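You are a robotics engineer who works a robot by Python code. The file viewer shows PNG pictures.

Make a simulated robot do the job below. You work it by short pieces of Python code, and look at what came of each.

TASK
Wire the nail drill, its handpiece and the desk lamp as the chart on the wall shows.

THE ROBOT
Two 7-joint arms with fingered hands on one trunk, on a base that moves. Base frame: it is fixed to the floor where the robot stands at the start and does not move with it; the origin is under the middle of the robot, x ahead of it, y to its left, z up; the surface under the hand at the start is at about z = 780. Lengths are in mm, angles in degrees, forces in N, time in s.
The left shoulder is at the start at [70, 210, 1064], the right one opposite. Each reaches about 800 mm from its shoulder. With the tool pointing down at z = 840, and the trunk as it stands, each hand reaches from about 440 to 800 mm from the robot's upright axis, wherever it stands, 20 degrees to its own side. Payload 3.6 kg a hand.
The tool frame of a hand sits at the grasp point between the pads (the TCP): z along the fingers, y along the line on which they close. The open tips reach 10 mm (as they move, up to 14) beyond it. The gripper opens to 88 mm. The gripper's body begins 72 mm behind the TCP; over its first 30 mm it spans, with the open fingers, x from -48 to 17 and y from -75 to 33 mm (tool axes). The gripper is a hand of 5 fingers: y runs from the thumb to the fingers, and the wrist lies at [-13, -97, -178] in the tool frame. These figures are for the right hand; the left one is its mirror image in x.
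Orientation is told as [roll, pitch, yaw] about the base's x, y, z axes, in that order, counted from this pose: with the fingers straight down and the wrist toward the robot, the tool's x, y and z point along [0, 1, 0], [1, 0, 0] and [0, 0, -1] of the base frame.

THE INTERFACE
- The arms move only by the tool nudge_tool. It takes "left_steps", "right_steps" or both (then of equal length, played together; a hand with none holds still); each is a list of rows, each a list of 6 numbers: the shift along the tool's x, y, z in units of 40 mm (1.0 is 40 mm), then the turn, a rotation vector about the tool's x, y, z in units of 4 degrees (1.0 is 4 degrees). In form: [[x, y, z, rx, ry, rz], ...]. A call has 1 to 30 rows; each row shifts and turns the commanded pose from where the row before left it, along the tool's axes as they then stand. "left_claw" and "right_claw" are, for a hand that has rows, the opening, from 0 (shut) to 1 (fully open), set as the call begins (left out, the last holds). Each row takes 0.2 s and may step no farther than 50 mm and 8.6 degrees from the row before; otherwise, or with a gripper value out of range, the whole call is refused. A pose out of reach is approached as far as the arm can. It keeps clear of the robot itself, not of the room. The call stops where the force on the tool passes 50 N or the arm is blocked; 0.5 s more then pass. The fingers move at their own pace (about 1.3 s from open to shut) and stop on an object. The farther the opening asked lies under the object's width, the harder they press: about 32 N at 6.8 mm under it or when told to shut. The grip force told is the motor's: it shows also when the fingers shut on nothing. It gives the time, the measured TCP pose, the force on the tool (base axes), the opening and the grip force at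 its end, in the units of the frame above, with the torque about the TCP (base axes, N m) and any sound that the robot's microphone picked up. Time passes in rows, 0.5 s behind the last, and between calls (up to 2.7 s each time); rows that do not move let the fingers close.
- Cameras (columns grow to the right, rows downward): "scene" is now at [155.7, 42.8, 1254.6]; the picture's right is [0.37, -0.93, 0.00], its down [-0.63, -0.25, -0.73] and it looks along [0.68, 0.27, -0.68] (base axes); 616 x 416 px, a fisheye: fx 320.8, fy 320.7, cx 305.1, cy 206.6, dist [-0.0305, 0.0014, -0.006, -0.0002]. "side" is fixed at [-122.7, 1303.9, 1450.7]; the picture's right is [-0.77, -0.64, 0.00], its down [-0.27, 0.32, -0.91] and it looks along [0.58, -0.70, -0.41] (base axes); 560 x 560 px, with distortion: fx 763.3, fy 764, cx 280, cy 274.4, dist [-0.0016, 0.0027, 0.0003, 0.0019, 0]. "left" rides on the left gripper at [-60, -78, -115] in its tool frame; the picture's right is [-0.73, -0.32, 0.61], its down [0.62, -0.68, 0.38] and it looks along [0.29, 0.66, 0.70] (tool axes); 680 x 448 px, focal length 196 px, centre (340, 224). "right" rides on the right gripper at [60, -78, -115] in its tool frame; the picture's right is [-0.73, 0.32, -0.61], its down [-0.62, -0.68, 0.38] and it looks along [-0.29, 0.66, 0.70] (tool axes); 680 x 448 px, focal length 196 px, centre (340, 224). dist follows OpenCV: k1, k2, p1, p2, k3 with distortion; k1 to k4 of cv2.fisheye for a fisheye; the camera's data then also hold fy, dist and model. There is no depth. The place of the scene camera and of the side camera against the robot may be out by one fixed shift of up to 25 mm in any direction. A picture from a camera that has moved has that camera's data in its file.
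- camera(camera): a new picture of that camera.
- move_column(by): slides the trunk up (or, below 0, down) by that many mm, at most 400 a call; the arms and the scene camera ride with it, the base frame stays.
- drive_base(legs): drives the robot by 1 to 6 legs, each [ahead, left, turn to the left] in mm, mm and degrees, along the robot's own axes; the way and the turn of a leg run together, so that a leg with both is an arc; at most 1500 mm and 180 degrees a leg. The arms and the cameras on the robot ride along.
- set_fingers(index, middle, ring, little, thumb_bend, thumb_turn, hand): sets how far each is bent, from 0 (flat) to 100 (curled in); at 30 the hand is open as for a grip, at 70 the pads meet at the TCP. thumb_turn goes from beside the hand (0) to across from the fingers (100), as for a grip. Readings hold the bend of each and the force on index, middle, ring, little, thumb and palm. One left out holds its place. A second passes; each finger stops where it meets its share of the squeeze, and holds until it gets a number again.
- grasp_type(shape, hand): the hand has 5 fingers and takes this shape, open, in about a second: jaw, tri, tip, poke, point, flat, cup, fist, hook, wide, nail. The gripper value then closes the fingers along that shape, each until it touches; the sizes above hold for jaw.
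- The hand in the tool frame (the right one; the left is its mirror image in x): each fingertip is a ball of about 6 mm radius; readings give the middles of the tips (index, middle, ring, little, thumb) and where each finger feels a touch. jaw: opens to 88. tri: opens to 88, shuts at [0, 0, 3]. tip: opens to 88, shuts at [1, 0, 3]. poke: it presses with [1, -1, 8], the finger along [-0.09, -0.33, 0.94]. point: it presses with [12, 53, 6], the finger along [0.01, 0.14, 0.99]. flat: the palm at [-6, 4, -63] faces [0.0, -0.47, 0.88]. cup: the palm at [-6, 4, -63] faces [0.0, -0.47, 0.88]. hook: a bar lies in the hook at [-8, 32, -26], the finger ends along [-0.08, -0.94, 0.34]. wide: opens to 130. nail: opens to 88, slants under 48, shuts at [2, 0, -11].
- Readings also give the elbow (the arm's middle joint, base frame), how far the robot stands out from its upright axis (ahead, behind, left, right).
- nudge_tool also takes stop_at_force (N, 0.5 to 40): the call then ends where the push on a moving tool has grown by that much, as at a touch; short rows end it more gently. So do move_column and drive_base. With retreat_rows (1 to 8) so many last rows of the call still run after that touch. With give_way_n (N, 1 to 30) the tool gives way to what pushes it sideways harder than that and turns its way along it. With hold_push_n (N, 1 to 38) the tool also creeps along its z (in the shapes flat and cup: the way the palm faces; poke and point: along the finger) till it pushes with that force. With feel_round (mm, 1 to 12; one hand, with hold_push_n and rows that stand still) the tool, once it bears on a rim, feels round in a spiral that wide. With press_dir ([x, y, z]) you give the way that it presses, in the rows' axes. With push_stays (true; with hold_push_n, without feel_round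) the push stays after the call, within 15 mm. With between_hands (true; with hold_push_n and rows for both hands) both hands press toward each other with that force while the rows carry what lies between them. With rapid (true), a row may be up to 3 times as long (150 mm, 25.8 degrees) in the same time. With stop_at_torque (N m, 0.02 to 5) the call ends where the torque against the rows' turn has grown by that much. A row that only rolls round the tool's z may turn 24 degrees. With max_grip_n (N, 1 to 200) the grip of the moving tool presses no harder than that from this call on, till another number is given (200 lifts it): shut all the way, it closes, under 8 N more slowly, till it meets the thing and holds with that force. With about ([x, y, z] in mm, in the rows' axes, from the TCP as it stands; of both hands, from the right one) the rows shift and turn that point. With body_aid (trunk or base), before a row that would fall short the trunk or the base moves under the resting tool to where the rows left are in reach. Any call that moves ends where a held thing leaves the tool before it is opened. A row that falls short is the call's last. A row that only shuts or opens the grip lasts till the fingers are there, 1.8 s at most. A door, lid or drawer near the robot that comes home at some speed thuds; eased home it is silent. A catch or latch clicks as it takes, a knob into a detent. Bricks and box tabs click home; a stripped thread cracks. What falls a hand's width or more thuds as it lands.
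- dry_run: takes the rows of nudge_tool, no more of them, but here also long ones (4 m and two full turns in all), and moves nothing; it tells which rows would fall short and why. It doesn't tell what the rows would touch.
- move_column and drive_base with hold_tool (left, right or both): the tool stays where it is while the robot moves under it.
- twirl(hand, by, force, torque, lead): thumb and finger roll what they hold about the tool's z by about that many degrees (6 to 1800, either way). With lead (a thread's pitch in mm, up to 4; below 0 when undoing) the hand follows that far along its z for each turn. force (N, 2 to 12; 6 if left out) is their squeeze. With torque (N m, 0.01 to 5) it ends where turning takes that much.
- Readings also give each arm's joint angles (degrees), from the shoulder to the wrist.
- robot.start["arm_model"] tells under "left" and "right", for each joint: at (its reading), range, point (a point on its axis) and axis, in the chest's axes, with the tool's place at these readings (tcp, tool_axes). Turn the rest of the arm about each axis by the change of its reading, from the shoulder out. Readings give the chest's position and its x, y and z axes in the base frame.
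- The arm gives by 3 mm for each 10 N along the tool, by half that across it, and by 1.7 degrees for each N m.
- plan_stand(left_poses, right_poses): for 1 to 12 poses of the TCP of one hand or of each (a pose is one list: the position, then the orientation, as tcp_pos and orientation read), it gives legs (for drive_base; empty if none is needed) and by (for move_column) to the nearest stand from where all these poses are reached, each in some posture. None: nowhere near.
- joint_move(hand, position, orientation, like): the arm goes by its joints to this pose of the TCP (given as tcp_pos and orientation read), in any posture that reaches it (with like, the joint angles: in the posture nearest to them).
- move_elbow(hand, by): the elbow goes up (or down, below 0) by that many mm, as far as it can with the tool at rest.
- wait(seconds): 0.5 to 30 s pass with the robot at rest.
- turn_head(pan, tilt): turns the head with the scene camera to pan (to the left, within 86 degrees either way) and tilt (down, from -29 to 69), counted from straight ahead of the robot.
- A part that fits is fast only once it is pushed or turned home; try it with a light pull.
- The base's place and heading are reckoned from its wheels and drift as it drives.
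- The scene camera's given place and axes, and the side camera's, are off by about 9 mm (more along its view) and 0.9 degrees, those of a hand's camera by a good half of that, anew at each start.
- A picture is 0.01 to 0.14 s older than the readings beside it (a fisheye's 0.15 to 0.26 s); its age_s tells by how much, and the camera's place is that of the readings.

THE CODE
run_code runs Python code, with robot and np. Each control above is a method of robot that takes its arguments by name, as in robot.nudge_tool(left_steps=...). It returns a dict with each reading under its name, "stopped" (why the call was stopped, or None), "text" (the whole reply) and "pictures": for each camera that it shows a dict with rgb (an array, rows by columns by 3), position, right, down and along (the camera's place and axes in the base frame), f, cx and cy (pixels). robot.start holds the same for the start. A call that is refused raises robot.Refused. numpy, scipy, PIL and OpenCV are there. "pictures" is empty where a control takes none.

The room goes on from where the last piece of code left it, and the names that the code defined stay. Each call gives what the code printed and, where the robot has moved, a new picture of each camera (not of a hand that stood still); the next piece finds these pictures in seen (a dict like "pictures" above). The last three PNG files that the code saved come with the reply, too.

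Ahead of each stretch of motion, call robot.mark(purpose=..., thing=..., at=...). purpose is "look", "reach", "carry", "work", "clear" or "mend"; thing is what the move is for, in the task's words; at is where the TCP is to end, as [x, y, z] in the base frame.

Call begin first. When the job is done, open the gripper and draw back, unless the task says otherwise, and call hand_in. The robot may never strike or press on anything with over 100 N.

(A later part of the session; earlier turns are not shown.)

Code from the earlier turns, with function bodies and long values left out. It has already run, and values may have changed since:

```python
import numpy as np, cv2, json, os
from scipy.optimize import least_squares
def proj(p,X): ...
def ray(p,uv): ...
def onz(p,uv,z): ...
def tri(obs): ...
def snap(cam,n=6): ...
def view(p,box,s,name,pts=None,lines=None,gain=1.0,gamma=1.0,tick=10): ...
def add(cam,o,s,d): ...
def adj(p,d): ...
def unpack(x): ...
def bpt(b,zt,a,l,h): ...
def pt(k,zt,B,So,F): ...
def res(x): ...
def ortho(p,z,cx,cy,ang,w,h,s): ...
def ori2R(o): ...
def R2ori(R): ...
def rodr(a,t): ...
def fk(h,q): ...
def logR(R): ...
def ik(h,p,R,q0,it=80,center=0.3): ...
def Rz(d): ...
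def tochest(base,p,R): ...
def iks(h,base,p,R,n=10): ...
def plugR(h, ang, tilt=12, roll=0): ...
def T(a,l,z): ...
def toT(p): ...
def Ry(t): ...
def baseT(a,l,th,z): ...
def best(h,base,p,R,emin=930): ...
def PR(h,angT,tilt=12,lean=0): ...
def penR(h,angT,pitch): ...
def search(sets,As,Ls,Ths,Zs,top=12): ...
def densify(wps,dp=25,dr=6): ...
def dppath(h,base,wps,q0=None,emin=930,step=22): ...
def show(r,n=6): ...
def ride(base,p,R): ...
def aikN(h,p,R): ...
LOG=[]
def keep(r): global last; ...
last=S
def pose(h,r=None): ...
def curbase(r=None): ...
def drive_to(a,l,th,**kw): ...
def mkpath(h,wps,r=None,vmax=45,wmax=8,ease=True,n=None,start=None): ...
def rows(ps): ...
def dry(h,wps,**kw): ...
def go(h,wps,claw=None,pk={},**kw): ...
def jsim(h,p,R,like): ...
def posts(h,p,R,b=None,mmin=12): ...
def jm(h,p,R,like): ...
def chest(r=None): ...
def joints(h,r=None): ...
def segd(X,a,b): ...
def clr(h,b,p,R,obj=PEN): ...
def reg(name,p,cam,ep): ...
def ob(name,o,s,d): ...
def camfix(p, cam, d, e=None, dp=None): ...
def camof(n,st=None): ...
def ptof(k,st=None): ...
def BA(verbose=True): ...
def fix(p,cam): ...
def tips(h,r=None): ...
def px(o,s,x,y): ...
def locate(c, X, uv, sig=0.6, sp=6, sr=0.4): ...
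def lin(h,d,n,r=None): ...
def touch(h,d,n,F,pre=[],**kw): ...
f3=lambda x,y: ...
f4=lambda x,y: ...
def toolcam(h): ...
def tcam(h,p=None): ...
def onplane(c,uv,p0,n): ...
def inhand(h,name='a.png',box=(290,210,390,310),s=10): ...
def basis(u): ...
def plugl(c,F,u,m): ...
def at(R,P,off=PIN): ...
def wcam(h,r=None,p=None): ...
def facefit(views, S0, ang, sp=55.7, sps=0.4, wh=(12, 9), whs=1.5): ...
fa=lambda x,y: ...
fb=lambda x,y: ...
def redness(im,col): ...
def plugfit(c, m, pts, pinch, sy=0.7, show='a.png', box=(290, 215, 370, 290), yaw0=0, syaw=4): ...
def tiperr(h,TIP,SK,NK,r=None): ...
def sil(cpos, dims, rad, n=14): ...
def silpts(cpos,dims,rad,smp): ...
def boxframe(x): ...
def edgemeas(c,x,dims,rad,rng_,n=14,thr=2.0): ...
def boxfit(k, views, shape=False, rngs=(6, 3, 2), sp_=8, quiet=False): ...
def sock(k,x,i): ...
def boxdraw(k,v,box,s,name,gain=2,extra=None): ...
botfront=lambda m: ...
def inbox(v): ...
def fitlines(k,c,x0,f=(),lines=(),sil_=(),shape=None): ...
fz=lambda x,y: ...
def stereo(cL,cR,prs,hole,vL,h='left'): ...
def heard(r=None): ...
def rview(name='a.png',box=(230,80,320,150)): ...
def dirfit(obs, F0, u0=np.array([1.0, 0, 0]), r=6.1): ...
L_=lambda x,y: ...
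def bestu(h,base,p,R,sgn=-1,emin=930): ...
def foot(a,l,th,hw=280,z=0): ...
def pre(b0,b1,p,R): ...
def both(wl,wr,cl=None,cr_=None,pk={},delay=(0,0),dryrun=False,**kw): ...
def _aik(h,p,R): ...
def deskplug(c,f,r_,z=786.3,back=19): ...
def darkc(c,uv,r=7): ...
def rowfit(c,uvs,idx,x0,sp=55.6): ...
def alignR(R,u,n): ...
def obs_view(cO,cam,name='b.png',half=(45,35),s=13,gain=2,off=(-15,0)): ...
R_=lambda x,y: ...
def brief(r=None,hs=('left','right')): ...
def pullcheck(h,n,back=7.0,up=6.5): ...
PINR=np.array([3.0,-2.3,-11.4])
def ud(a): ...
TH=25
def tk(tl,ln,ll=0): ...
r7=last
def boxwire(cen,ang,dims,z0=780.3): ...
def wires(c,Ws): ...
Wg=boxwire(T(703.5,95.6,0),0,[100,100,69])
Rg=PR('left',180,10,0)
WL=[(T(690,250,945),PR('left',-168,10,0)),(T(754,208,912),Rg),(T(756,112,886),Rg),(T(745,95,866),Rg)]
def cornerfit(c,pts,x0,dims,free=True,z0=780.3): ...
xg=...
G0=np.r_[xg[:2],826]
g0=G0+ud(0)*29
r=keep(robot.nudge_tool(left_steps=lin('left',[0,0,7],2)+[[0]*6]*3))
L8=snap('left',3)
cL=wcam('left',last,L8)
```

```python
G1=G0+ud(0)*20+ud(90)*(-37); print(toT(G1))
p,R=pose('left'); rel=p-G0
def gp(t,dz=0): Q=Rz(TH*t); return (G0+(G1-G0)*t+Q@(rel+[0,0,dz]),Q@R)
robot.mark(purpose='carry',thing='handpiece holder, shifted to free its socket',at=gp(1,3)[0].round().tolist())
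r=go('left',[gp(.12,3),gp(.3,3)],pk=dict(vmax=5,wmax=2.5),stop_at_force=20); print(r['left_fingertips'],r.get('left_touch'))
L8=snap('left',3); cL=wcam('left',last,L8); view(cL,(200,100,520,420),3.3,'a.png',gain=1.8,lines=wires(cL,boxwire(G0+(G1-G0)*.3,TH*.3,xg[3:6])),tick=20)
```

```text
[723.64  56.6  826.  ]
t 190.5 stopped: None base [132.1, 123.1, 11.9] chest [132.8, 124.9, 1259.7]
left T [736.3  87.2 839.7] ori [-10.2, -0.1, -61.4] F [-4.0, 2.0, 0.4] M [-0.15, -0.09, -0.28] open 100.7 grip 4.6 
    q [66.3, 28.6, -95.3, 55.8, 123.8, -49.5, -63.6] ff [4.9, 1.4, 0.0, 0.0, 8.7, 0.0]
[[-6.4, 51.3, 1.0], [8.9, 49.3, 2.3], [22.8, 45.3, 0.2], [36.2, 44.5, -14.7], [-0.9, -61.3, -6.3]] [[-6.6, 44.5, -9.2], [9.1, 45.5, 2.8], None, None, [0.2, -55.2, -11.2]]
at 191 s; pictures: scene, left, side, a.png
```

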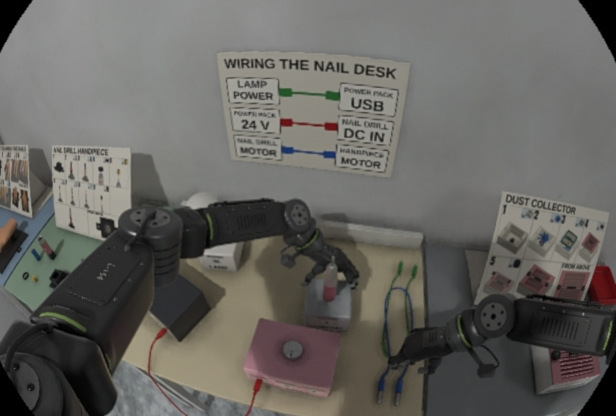

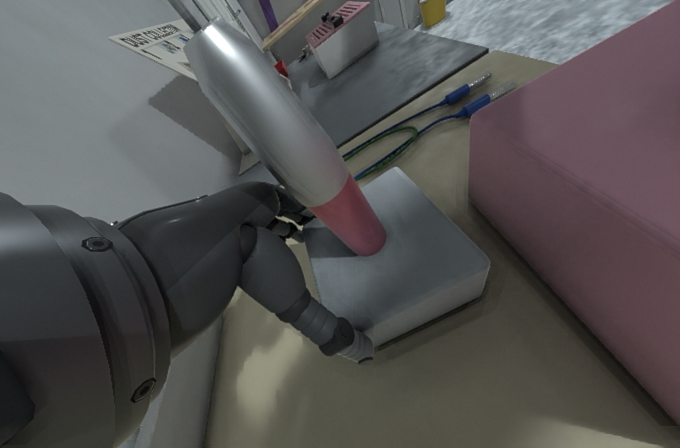

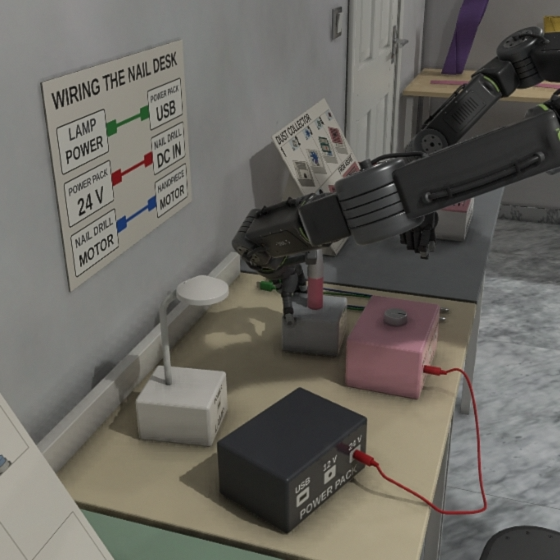

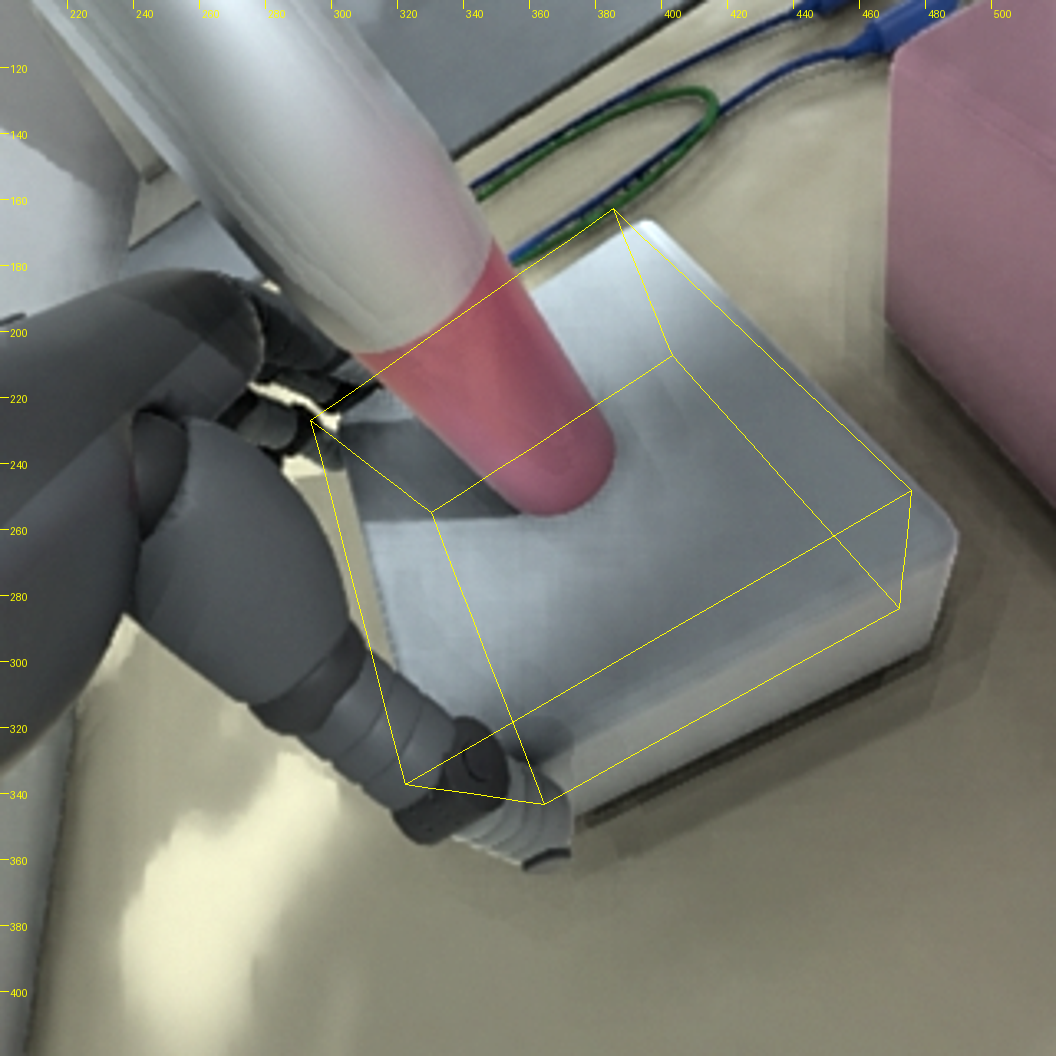

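```python
r=keep(robot.nudge_tool(left_steps=[[0]*6]*3,left_claw=0.0,max_grip_n=30)); brief(r,('left',)); print(r['left_fingertips'],r.get('left_touch'))
L8=snap('left',3); cL=wcam('left',last,L8); view(cL,(200,100,520,420),3.3,'a.png',gain=1.8,lines=wires(cL,boxwire(G0+(G1-G0)*.3,TH*.3,xg[3:6])),tick=20)
```

```text
t 191.3 stopped: None base [132.2, 123.0, 11.9] chest [133.0, 124.4, 1259.7]
left T [738.2  86.3 840.5] ori [-10.1, 0.1, -61.1] F [-1.1, 0.2, 1.6] M [-0.04, 0.01, -0.1] open 103.4 grip 4.6 
    q [66.5, 28.6, -95.6, 56.0, 123.6, -49.3, -63.0] ff [2.5, 0.7, 0.1, 0.0, 3.2, 0.0]
[[-5.0, 50.0, 1.8], [8.9, 49.3, 2.3], [22.8, 45.3, 0.2], [36.2, 44.5, -14.7], [-1.6, -63.9, -6.8]] [[-5.4, 43.7, -9.5], [10.0, 43.2, 2.4], None, None, [0.0, -56.5, -10.1]]
at 191 s; pictures: scene, side, a.png
```

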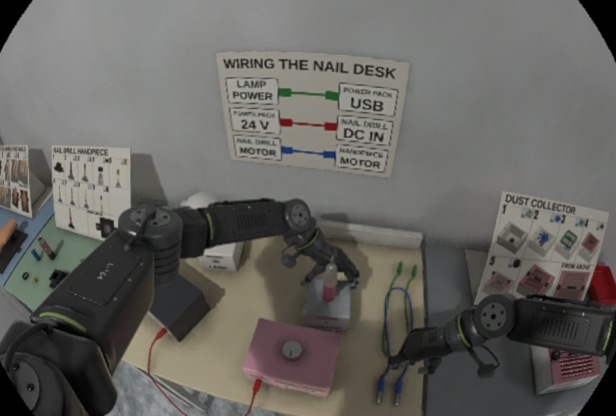

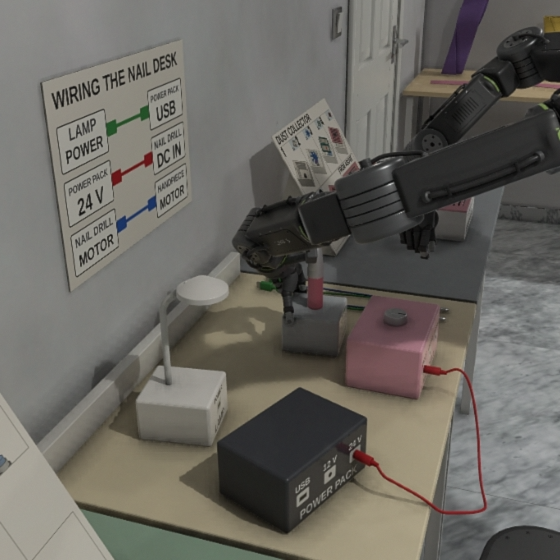

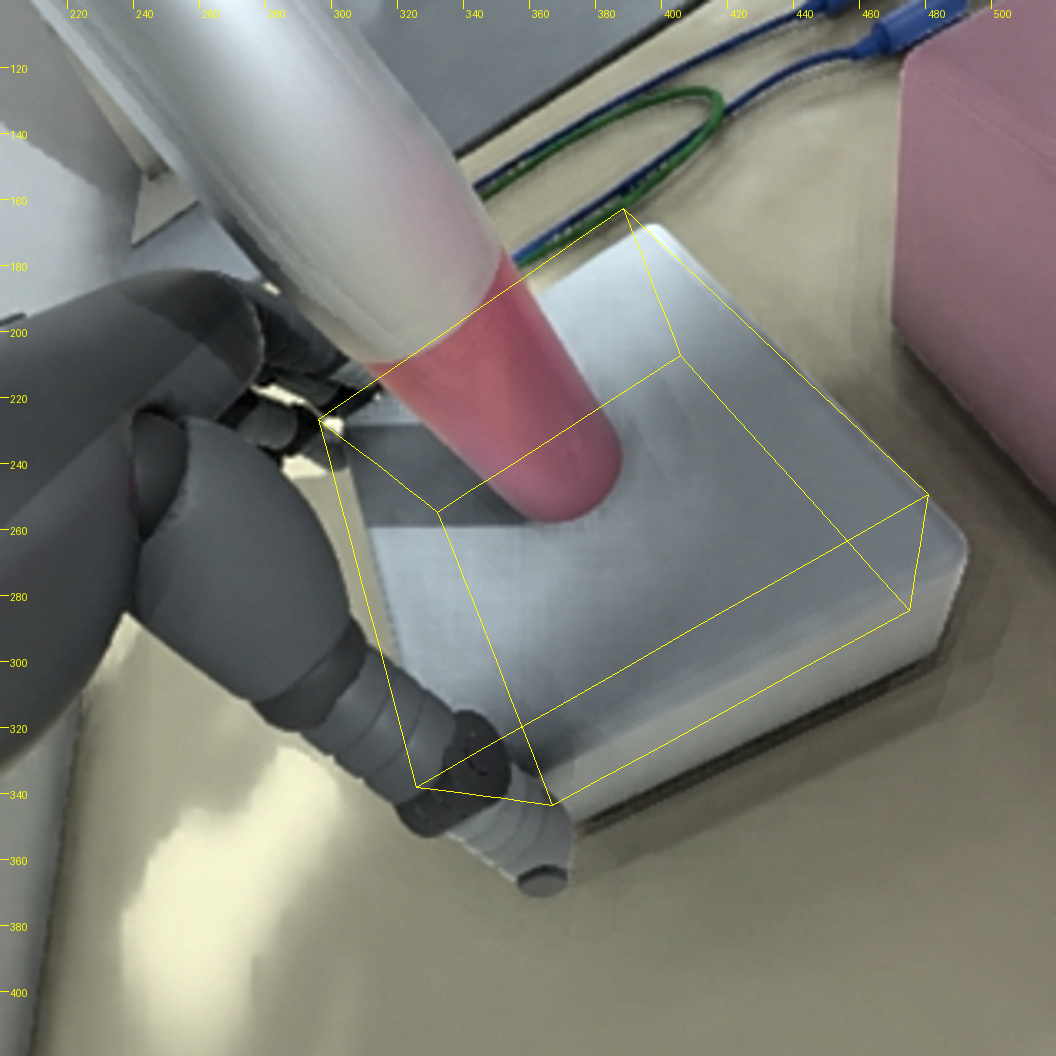

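```python
A_=lambda x,y:(200+x/3.3-.5,100+y/3.3-.5)
def edgefit(c,E,x0,dims,z0=780.3):
    # E: list of (corner a, corner b, px on that edge)
    def rs(x):
        Q=Rz(x[2]+21.8); o=[]
        for a,b_,uv in E:
            P=[Q@(np.array(k)*[dims[0]/2-(0.9 if k[2] else 0),dims[1]/2-(0.9 if k[2] else 0),dims[2]-.9])+[x[0],x[1],z0] for k in(a,b_)]; q=proj(c,P); t=(q[1]-q[0])/np.linalg.norm(q[1]-q[0]); o.append((np.array(uv)-q[0])@[-t[1],t[0]])
        return np.array(o)
    s=least_squares(rs,x0); x=s.x; print('centre',toT([x[0],x[1],0])[:2],'ang',x[2].round(1),'res',s.fun.round(1)); return x
FRt,FLt,RRt,RLt,FLb,RLb=(-1,-1,1),(-1,1,1),(1,-1,1),(1,1,1),(-1,1,0),(1,1,0)
DG=np.array([99.7,98,68.3])
xg1=edgefit(cL,[(FRt,FLt,A_(700,258)),(FRt,FLt,A_(930,503)),(RRt,FRt,A_(560,285)),(RRt,FRt,A_(630,238)),(RRt,RLt,A_(352,460)),(RRt,RLt,A_(398,650)),(RLb,FLb,A_(620,800)),(RLb,FLb,A_(900,664))],xg[:3],DG)
p,R=pose('left'); print(Rz(xg1[2]+21.8).T@(p-np.r_[xg1[:2],0]))
```

```text
centre [705.76  89.04] ang 4.6 res [-0.4  1.1  0.7  0.1 -0.3 -0.9  0.8 -1.1]
[ 32.16  -5.33 840.5 ]
at 191 s; pictures: none, as the robot has not moved
```

```python
Gc=np.r_[xg1[:2],0]; Qg=Rz(xg1[2]+21.8); tg=Gc+Qg@[28,3.5,838]; Rg1=PR('left',180+xg1[2],10,0)
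robot.mark(purpose='mend',thing='grip on the handpiece holder',at=tg.round().tolist())
r=keep(robot.nudge_tool(left_steps=[[0]*6]+rows(mkpath('left',[(tg,Rg1)],n=2)),left_claw=0.9)); brief(r,('left',))
r=keep(robot.nudge_tool(left_steps=[[0]*6],left_claw=0.0,max_grip_n=30)); brief(r,('left',)); print(r['left_fingertips'],r.get('left_touch'))
```

```text
t 193.2 stopped: None base [132.1, 123.1, 11.9] chest [133.7, 125.3, 1257.6]
left T [732.5  94.6 836.2] ori [-9.9, 0.0, -63.4] F [0.1, -1.0, -0.2] M [-0.03, -0.03, 0.01] open 119.4 grip 0.1 
    q [65.9, 29.5, -95.1, 56.3, 123.4, -50.5, -65.5] ff [0.1, 0.1, 0.0, 0.0, 0.1, 0.0]
t 195.0 stopped: None base [132.1, 123.1, 11.9] chest [133.3, 125.8, 1257.6]
left T [734.1  96.3 837.7] ori [-9.7, -0.1, -63.2] F [0.4, 4.0, 4.0] M [0.07, 0.03, 0.01] open 98.3 grip 30.1 
    q [65.9, 29.7, -94.9, 56.4, 123.6, -50.6, -65.8] ff [21.2, 12.9, 1.1, 0.0, 37.4, 0.0]
[[-4.9, 57.6, -2.9], [9.5, 57.5, 0.9], [23.7, 47.7, 1.5], [36.0, 47.3, -15.6], [0.4, -49.1, -0.5]] [[-6.4, 54.2, -12.5], [8.4, 54.3, 1.2], [18.9, 48.1, 1.2], None, [-0.4, -45.9, -11.7]]
at 195 s; pictures: scene, left, side
```

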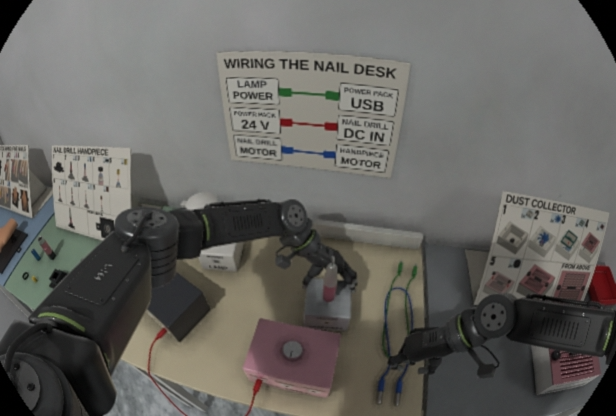

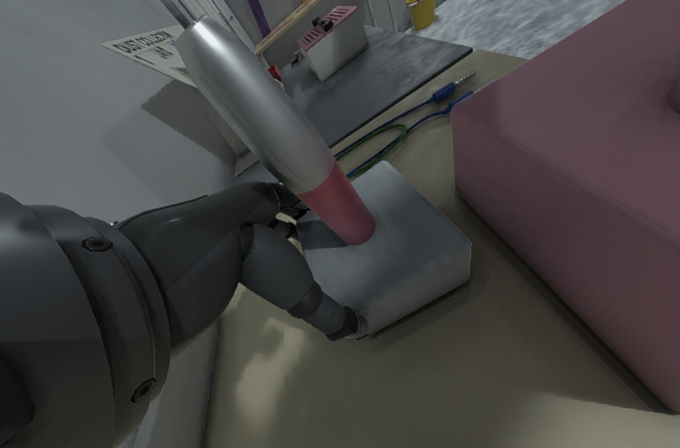

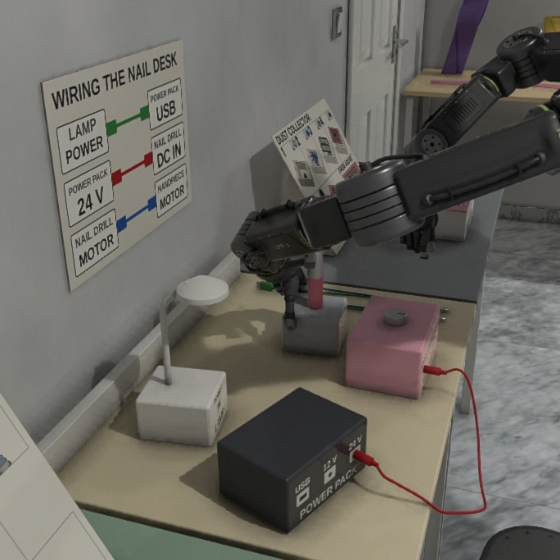

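```python
G1=np.r_[G0[:2],0]+ud(0)*13+ud(90)*(-39.5); TH=24.5
p,R=pose('left'); rel=p-Gc; dth=TH-xg1[2]
def gp(t,dz=0): Q=Rz(dth*t); return (Gc+(G1-Gc)*t+Q@(rel+[0,0,dz]),Q@R)
robot.mark(purpose='carry',thing='handpiece holder, shifted to free its socket',at=gp(1,1)[0].round().tolist())
r=go('left',[gp(.2,1.5),gp(.6,1.5),gp(1,1)],pk=dict(vmax=6,wmax=3),stop_at_force=25); print(r['left_fingertips'],r.get('left_touch'))
L8=snap('left',3); cL=wcam('left',last,L8); view(cL,(200,100,520,420),3.3,'a.png',gain=1.8,lines=wires(cL,boxwire(G1,TH,DG)),tick=20)
```

```text
t 197.4 stopped: None base [132.1, 123.1, 11.9] chest [132.2, 125.6, 1259.4]
left T [738.7  71.4 838. ] ori [-9.8, 0.2, -44.0] F [-4.0, 5.2, 5.5] M [-0.04, 0.02, -0.33] open 88.1 grip 30.2 
    q [70.0, 31.3, -104.1, 66.6, 117.7, -31.5, -38.3] ff [19.8, 14.6, 0.6, 0.0, 41.3, 0.0]
[[-4.9, 57.6, -2.9], [9.5, 57.5, 0.9], [22.8, 46.1, 1.9], [35.6, 48.5, -16.3], [-1.5, -51.2, 1.4]] [[-6.2, 53.8, -10.2], [9.1, 53.7, 0.9], [18.8, 45.5, 2.1], None, [-2.4, -46.4, -11.3]]
at 197 s; pictures: scene, left, side, a.png
```

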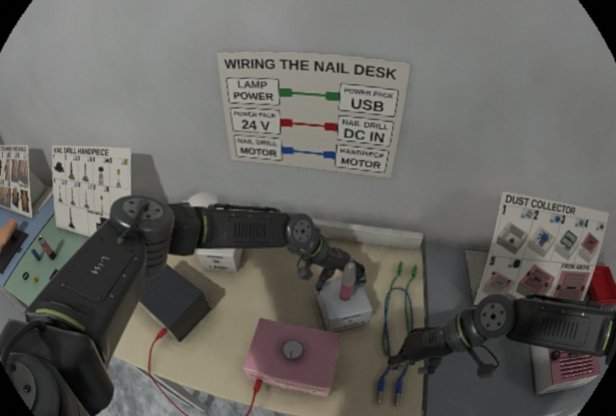

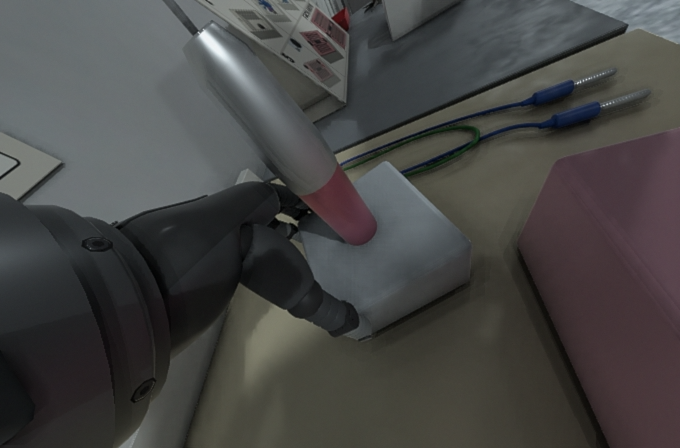

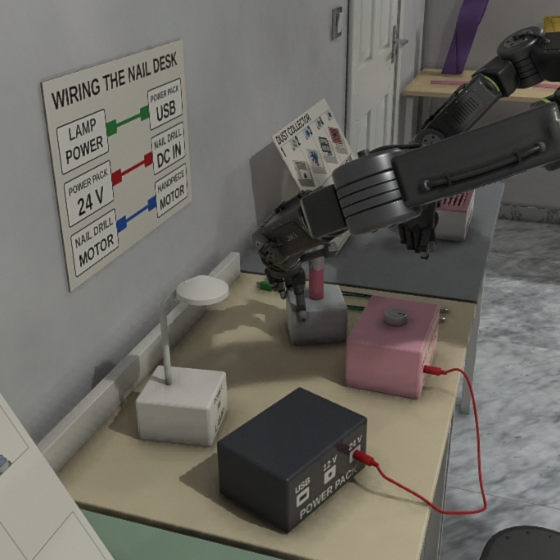

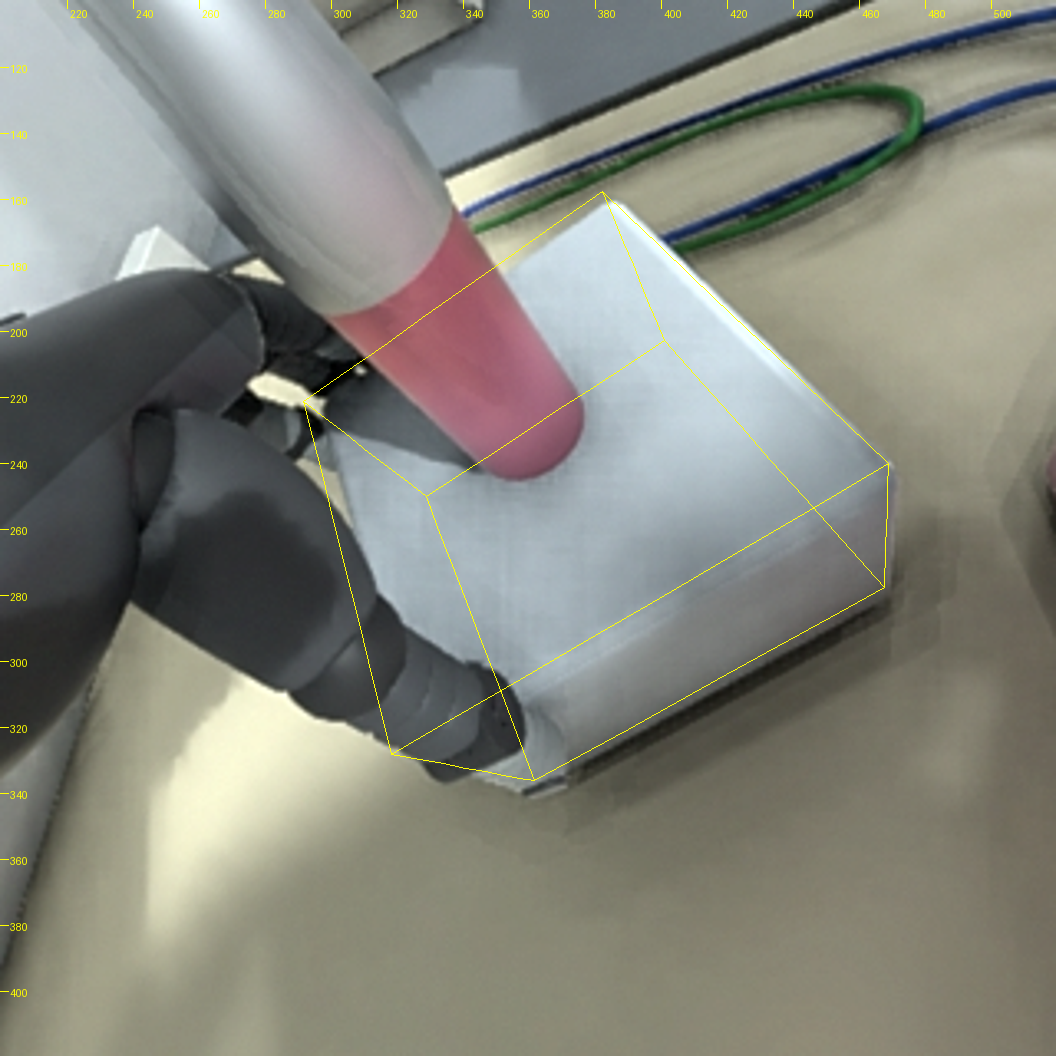

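```python
xg2=edgefit(cL,[(FRt,FLt,A_(650,228)),(FRt,FLt,A_(860,436)),(RRt,FRt,A_(520,263)),(RRt,FRt,A_(595,210)),(RRt,RLt,A_(335,440)),(RRt,RLt,A_(362,535)),(RLb,FLb,A_(600,755)),(RLb,FLb,A_(860,614))],np.r_[G1[:2],TH],DG)
print('shift',np.linalg.norm(xg2[:2]-G0[:2]))
R9=snap('right',8); cR=wcam('right',last,R9); view(cR,(245,240,335,320),12,'a.png',gain=2); view(cR,(290,280,490,430),5.5,'b.png',gain=2.2)
```

```text
centre [713.18  54.84] ang 23.2 res [ 1.2  1.4  0.1 -0.3 -1.3 -2.4  0.9 -0.7]
shift 39.91571181278412
at 197 s; pictures: a.png, b.png
```

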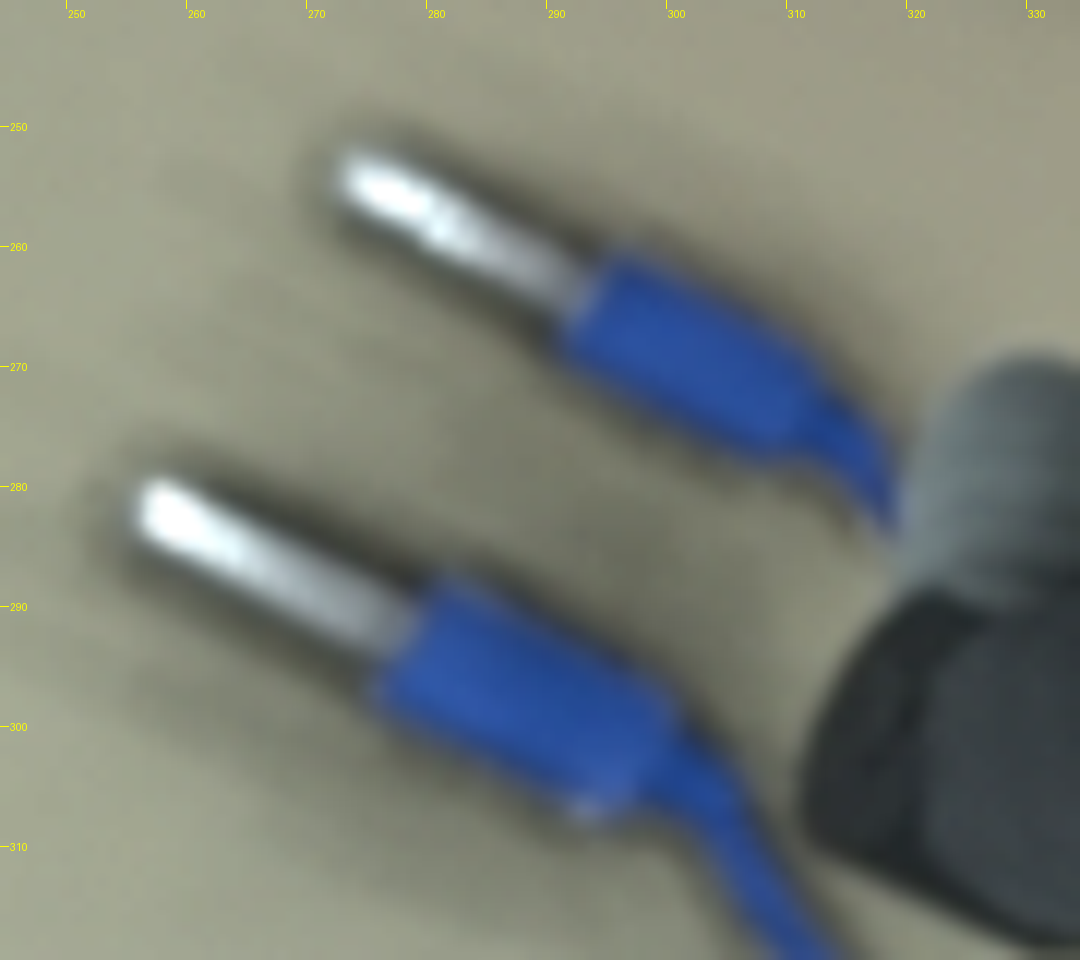

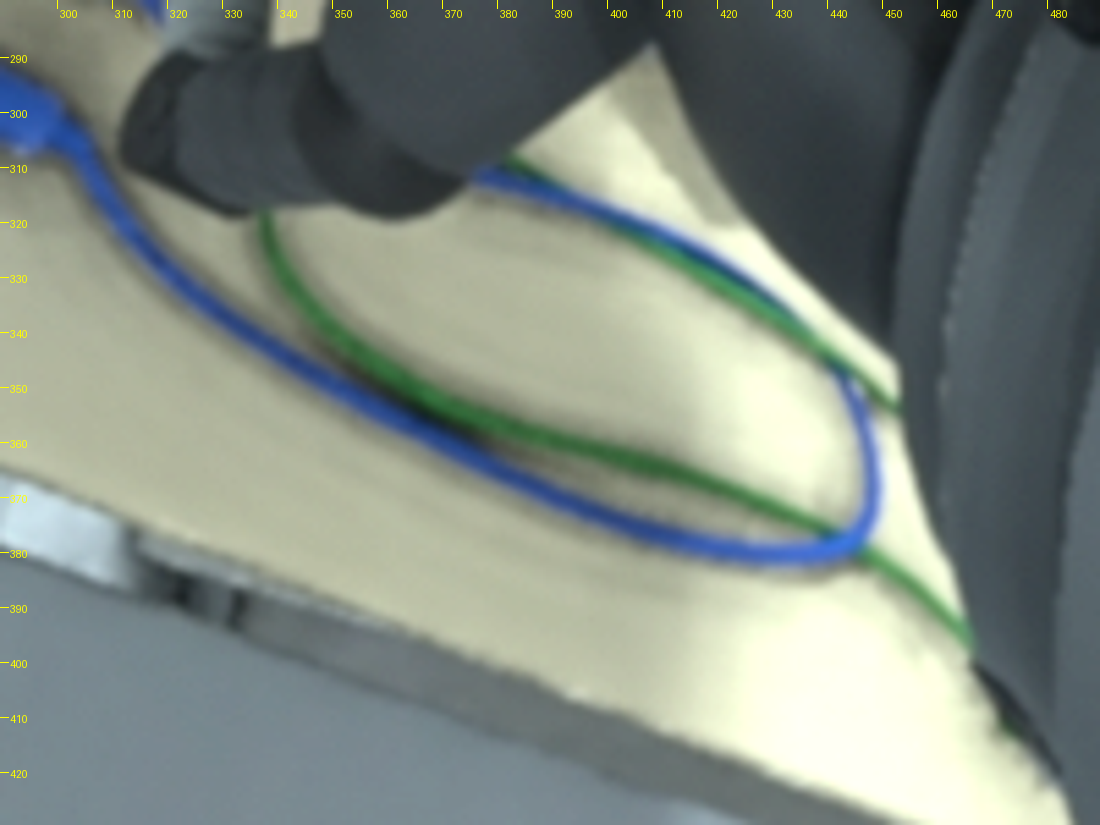

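```python
Pb,angb=deskplug(cR,(293.7,264.5),(311.2,274.1),back=17); tipb=onz(cR,(272.6,253.1),785.5)[0]; print(toT(tipb)); angb=np.degrees(np.arctan2(*toT(tipb-Pb)[[1,0]])); print(angb)
Pb2,_=deskplug(cR,(279.0,292.2),(297.8,302.4),back=17)
Rb=PR('right',angb,10,0)
robot.mark(purpose='reach',thing='blue plug',at=at(Rb,Pb,PINR)[0].round().tolist())
r=go('right',[at(Rb,Pb+[0,0,60],PINR),at(Rb,Pb+[0,0,21],PINR)],claw=0.26,pk=dict(vmax=25)); brief(r,('left',))
R10=snap('right',8); r10=last; cR=wcam('right',last,R10); view(cR,(260,190,380,310),9,'a.png',gain=2,pts=proj(cR,[Pb,Pb2])); print(last['right_fingertips'])
```

```text
front [517.56 -49.21 786.3 ] rear [543.53 -50.12 786.3 ] len 26.0 dir 178.0 pinch [534.79 -49.81 786.3 ]
[487.68 -48.01 785.5 ]
177.80844850085046
front [516.21 -87.26 786.3 ] rear [541.26 -88.76 786.3 ] len 25.1 dir 176.6 pinch [532.98 -88.27 786.3 ]
t 199.2 stopped: None base [132.1, 123.1, 11.9] chest [132.2, 126.3, 1257.7]
right T [534.9 -46.5 798.2] ori [10.2, -0.4, 109.4] F [-0.8, -0.1, 0.6] M [0.04, -0.04, 0.01] open 22.9 grip 0.1 
    q [69.1, 30.5, -115.7, 87.5, 118.3, -34.3, -63.0] ff [0.1, 0.0, 0.1, 0.0, 0.1, 0.0]
t 199.2 stopped: None base [132.1, 123.1, 11.9] chest [132.2, 126.3, 1257.7]
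left T [738.8  71.3 838. ] ori [-9.9, 0.1, -43.6] F [-4.1, 3.8, 4.9] M [0.05, 0.02, -0.11] open 88.0 grip 29.5 
    q [70.3, 31.4, -104.4, 67.0, 117.4, -31.2, -37.6] ff [20.4, 15.1, 1.3, 0.0, 42.8, 0.0]
[[2.3, 17.4, -11.0], [-7.0, -3.2, -39.1], [-20.8, -5.8, -47.2], [-30.3, -7.0, -51.7], [1.8, -18.2, -11.5]]
at 199 s; pictures: scene, right, side, a.png
```

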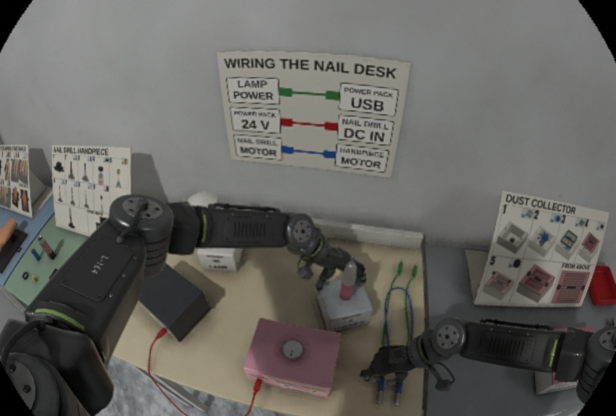

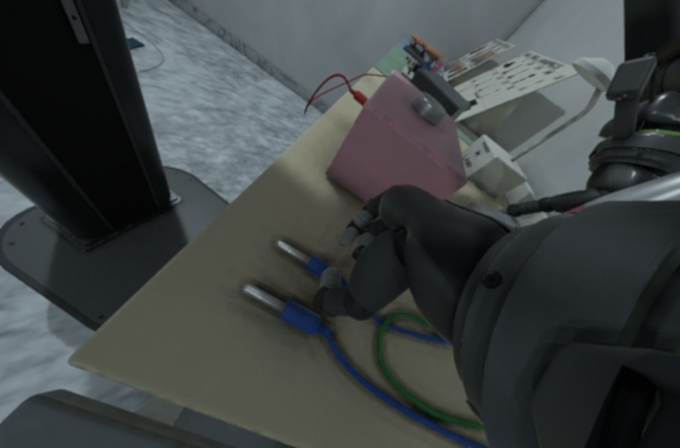

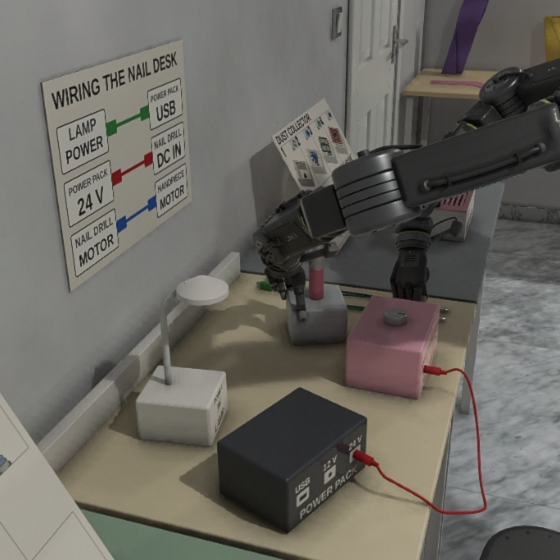

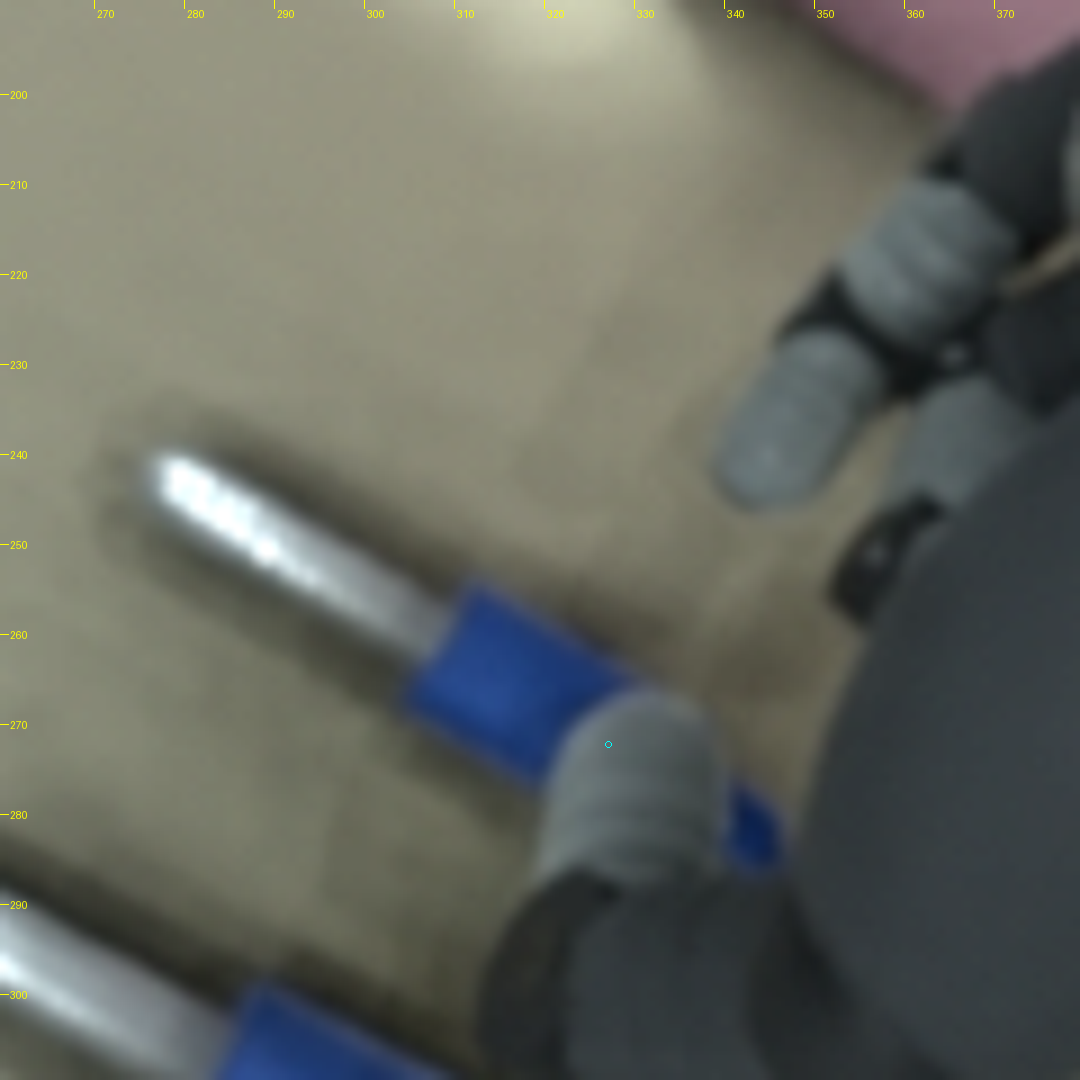

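```python
ct=tcam('right'); ft=np.array(last['right_fingertips']); print(proj(ct,ft[[0,4]]), 'seen (345.5,239.5),(330.5,275.5)')
for f_,uv in zip(ft[[0,4]],[(345.5,239.5),(330.5,275.5)]): print(onplane(ct,uv,f_,np.array([0,0,1.]))[0]-f_)
B_=lambda x,y:(260+x/9-.5,190+y/9-.5)
fr=onz(cR,B_(440,640),786.3)[0]; tp=onz(cR,B_(150,465),786.0)[0]; print(toT(fr),toT(tp),np.linalg.norm(fr-tp),np.degrees(np.arctan2(*toT(tp-fr)[[1,0]])))
X,e=tri([(cR,np.array(B_(440,640))),(wcam('right',r7),np.array((293.7,264.5)))]); print(toT(X),e)
for q in [B_(476,578),B_(404,706)]: print(toT(onz(cR,q,786.3)[0]))
```

```text
[[348.33 240.97]
 [333.85 279.97]] seen (345.5,239.5),(330.5,275.5)
[ 2.83 -0.71  0.  ]
[3.63 1.22 0.  ]
[516.77 -48.84 786.3 ] [487.33 -47.45 786.  ] 29.47665985382374 177.30813694972616
[514.79 -57.05 801.27] [[0.4, 0.6], [-0.3, -0.3]]
[517.32 -41.59 786.3 ]
[516.41 -55.98 786.3 ]
at 199 s; pictures: none, as the robot has not moved
```

```python
view(cR,(290,240,400,340),9,'a.png',gain=2.6,gamma=.8)
tipc=ft[4]+[3.3,0,0]
for uv in [(320,302),(330,302)]:
    d=ray(ct,uv)[0]; P=ct['position']+d*np.arange(100,150,5)[:,None]; print(uv,[(q.round().tolist(),round(float(np.linalg.norm(q-tipc)))) for q in P])
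for r_ in LOG:
    for h in('left','right'):
        t=r_.get(h+'_touch')
        if t and t[4] and r_[h+'_shape']=='nail' and abs(t[4][1])>12: print(r_['time'],h,t[4],r_[h+'_fingertips'][4])
```

```text
(320, 302) [([18.0, -45.0, -37.0], 39), ([16.0, -44.0, -32.0], 35), ([13.0, -42.0, -28.0], 30), ([11.0, -41.0, -24.0], 26), ([9.0, -39.0, -20.0], 23), ([7.0, -37.0, -15.0], 20), ([5.0, -36.0, -11.0], 17), ([3.0, -34.0, -7.0], 17), ([1.0, -32.0, -3.0], 17), ([-1.0, -31.0, 1.0], 19)]
(330, 302) [([14.0, -44.0, -39.0], 39), ([12.0, -42.0, -35.0], 34), ([9.0, -40.0, -31.0], 30), ([7.0, -39.0, -27.0], 26), ([5.0, -37.0, -23.0], 22), ([3.0, -35.0, -19.0], 19), ([0.0, -34.0, -15.0], 16), ([-2.0, -32.0, -10.0], 15), ([-4.0, -30.0, -6.0], 16), ([-7.0, -28.0, -2.0], 18)]
40.9 left [2.4, -15.1, -6.0] [-0.9, -18.9, -12.3]
162.4 right [1.1, -19.0, -5.7] [1.9, -19.0, -11.6]
163.9 right [-1.0, -20.2, -5.8] [2.0, -18.6, -11.7]
165.9 right [-0.1, -18.7, -4.8] [1.2, -18.0, -10.7]
166.9 right [0.1, -19.8, -4.7] [1.5, -18.9, -12.5]
169.5 right [0.3, -20.7, -5.5] [1.1, -19.5, -11.7]
171.0 right [0.2, -20.2, -6.0] [2.1, -18.8, -11.8]
at 199 s; pictures: a.png
```

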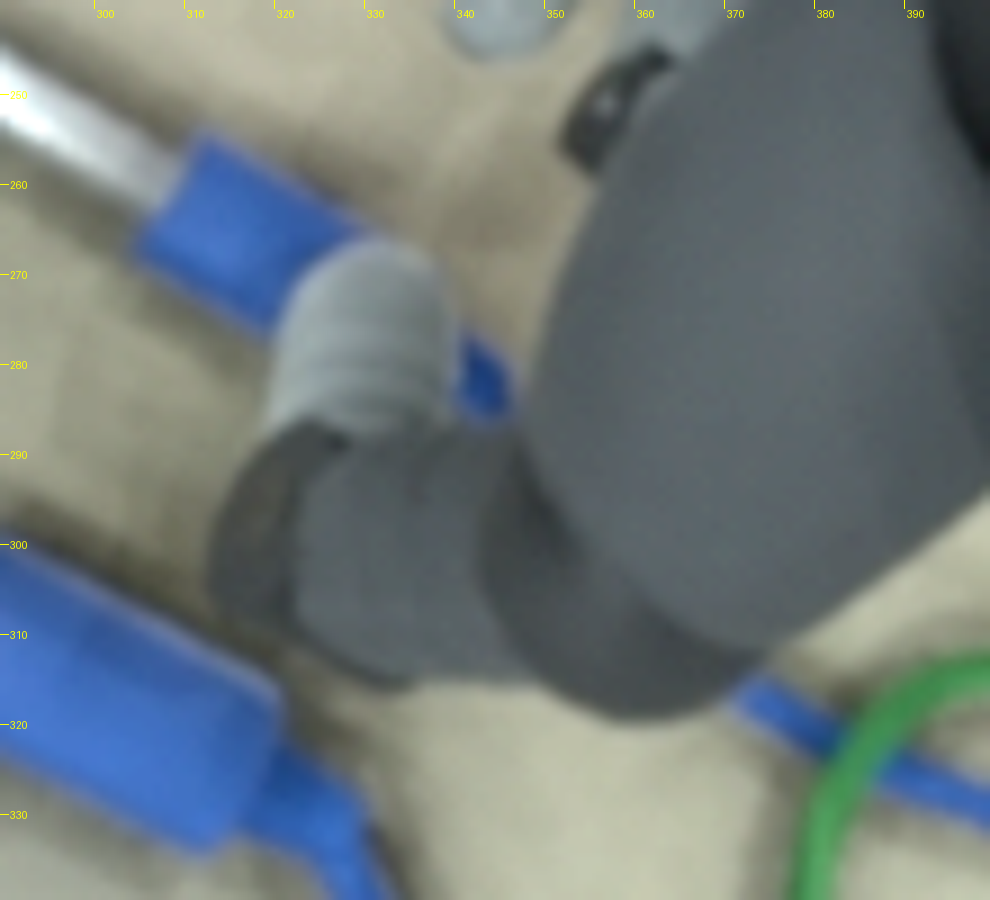

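```python
PINRc=np.array([6.2,-2.0,-11.4]); ub=(tp-fr)/np.linalg.norm(tp-fr); ub[2]=0; Pb=fr-ub*17.5
p,R=pose('right'); tg=Pb-R@np.array([6.2,-5.2,-11.4]); d=tg-p; print(d,toT(tg))
r=touch('right',[0,0,-8],8,2.5,pre=lin('right',[d[0],d[1],791-p[2]],2)+lin('right',[0,0,-10],3)); print(r.get('right_touch'))
c=inhand('right','a.png',box=(300,200,420,330),s=8)
```

```text
[  2.68   3.14 -24.18] [538.55 -44.55 774.02]
t 202.2 stopped: stopped in row 12 (right hand): the force on the tool changed by as much as was asked; the commanded pose now lies on the row's line, as far along as the tool got base [132.1, 123.1, 11.9] chest [132.6, 126.3, 1257.6]
right T [538.9 -47.  775.3] ori [10.1, -0.3, 109.4] F [-0.7, 0.0, 1.7] M [-0.02, -0.02, 0.01] open 23.3 grip 0.1 
    q [65.4, 28.7, -113.8, 82.4, 118.7, -35.2, -66.2] ff [0.0, 0.0, 0.0, 0.0, 1.7, 0.0]
[None, None, None, None, [-2.1, -15.1, -5.2]]
tips [[2.3, 17.4, -11.0], [1.9, -17.9, -11.7]] touch [None, None, None, None, [-2.1, -15.1, -5.2]]
at 202 s; pictures: scene, right, side, a.png
```

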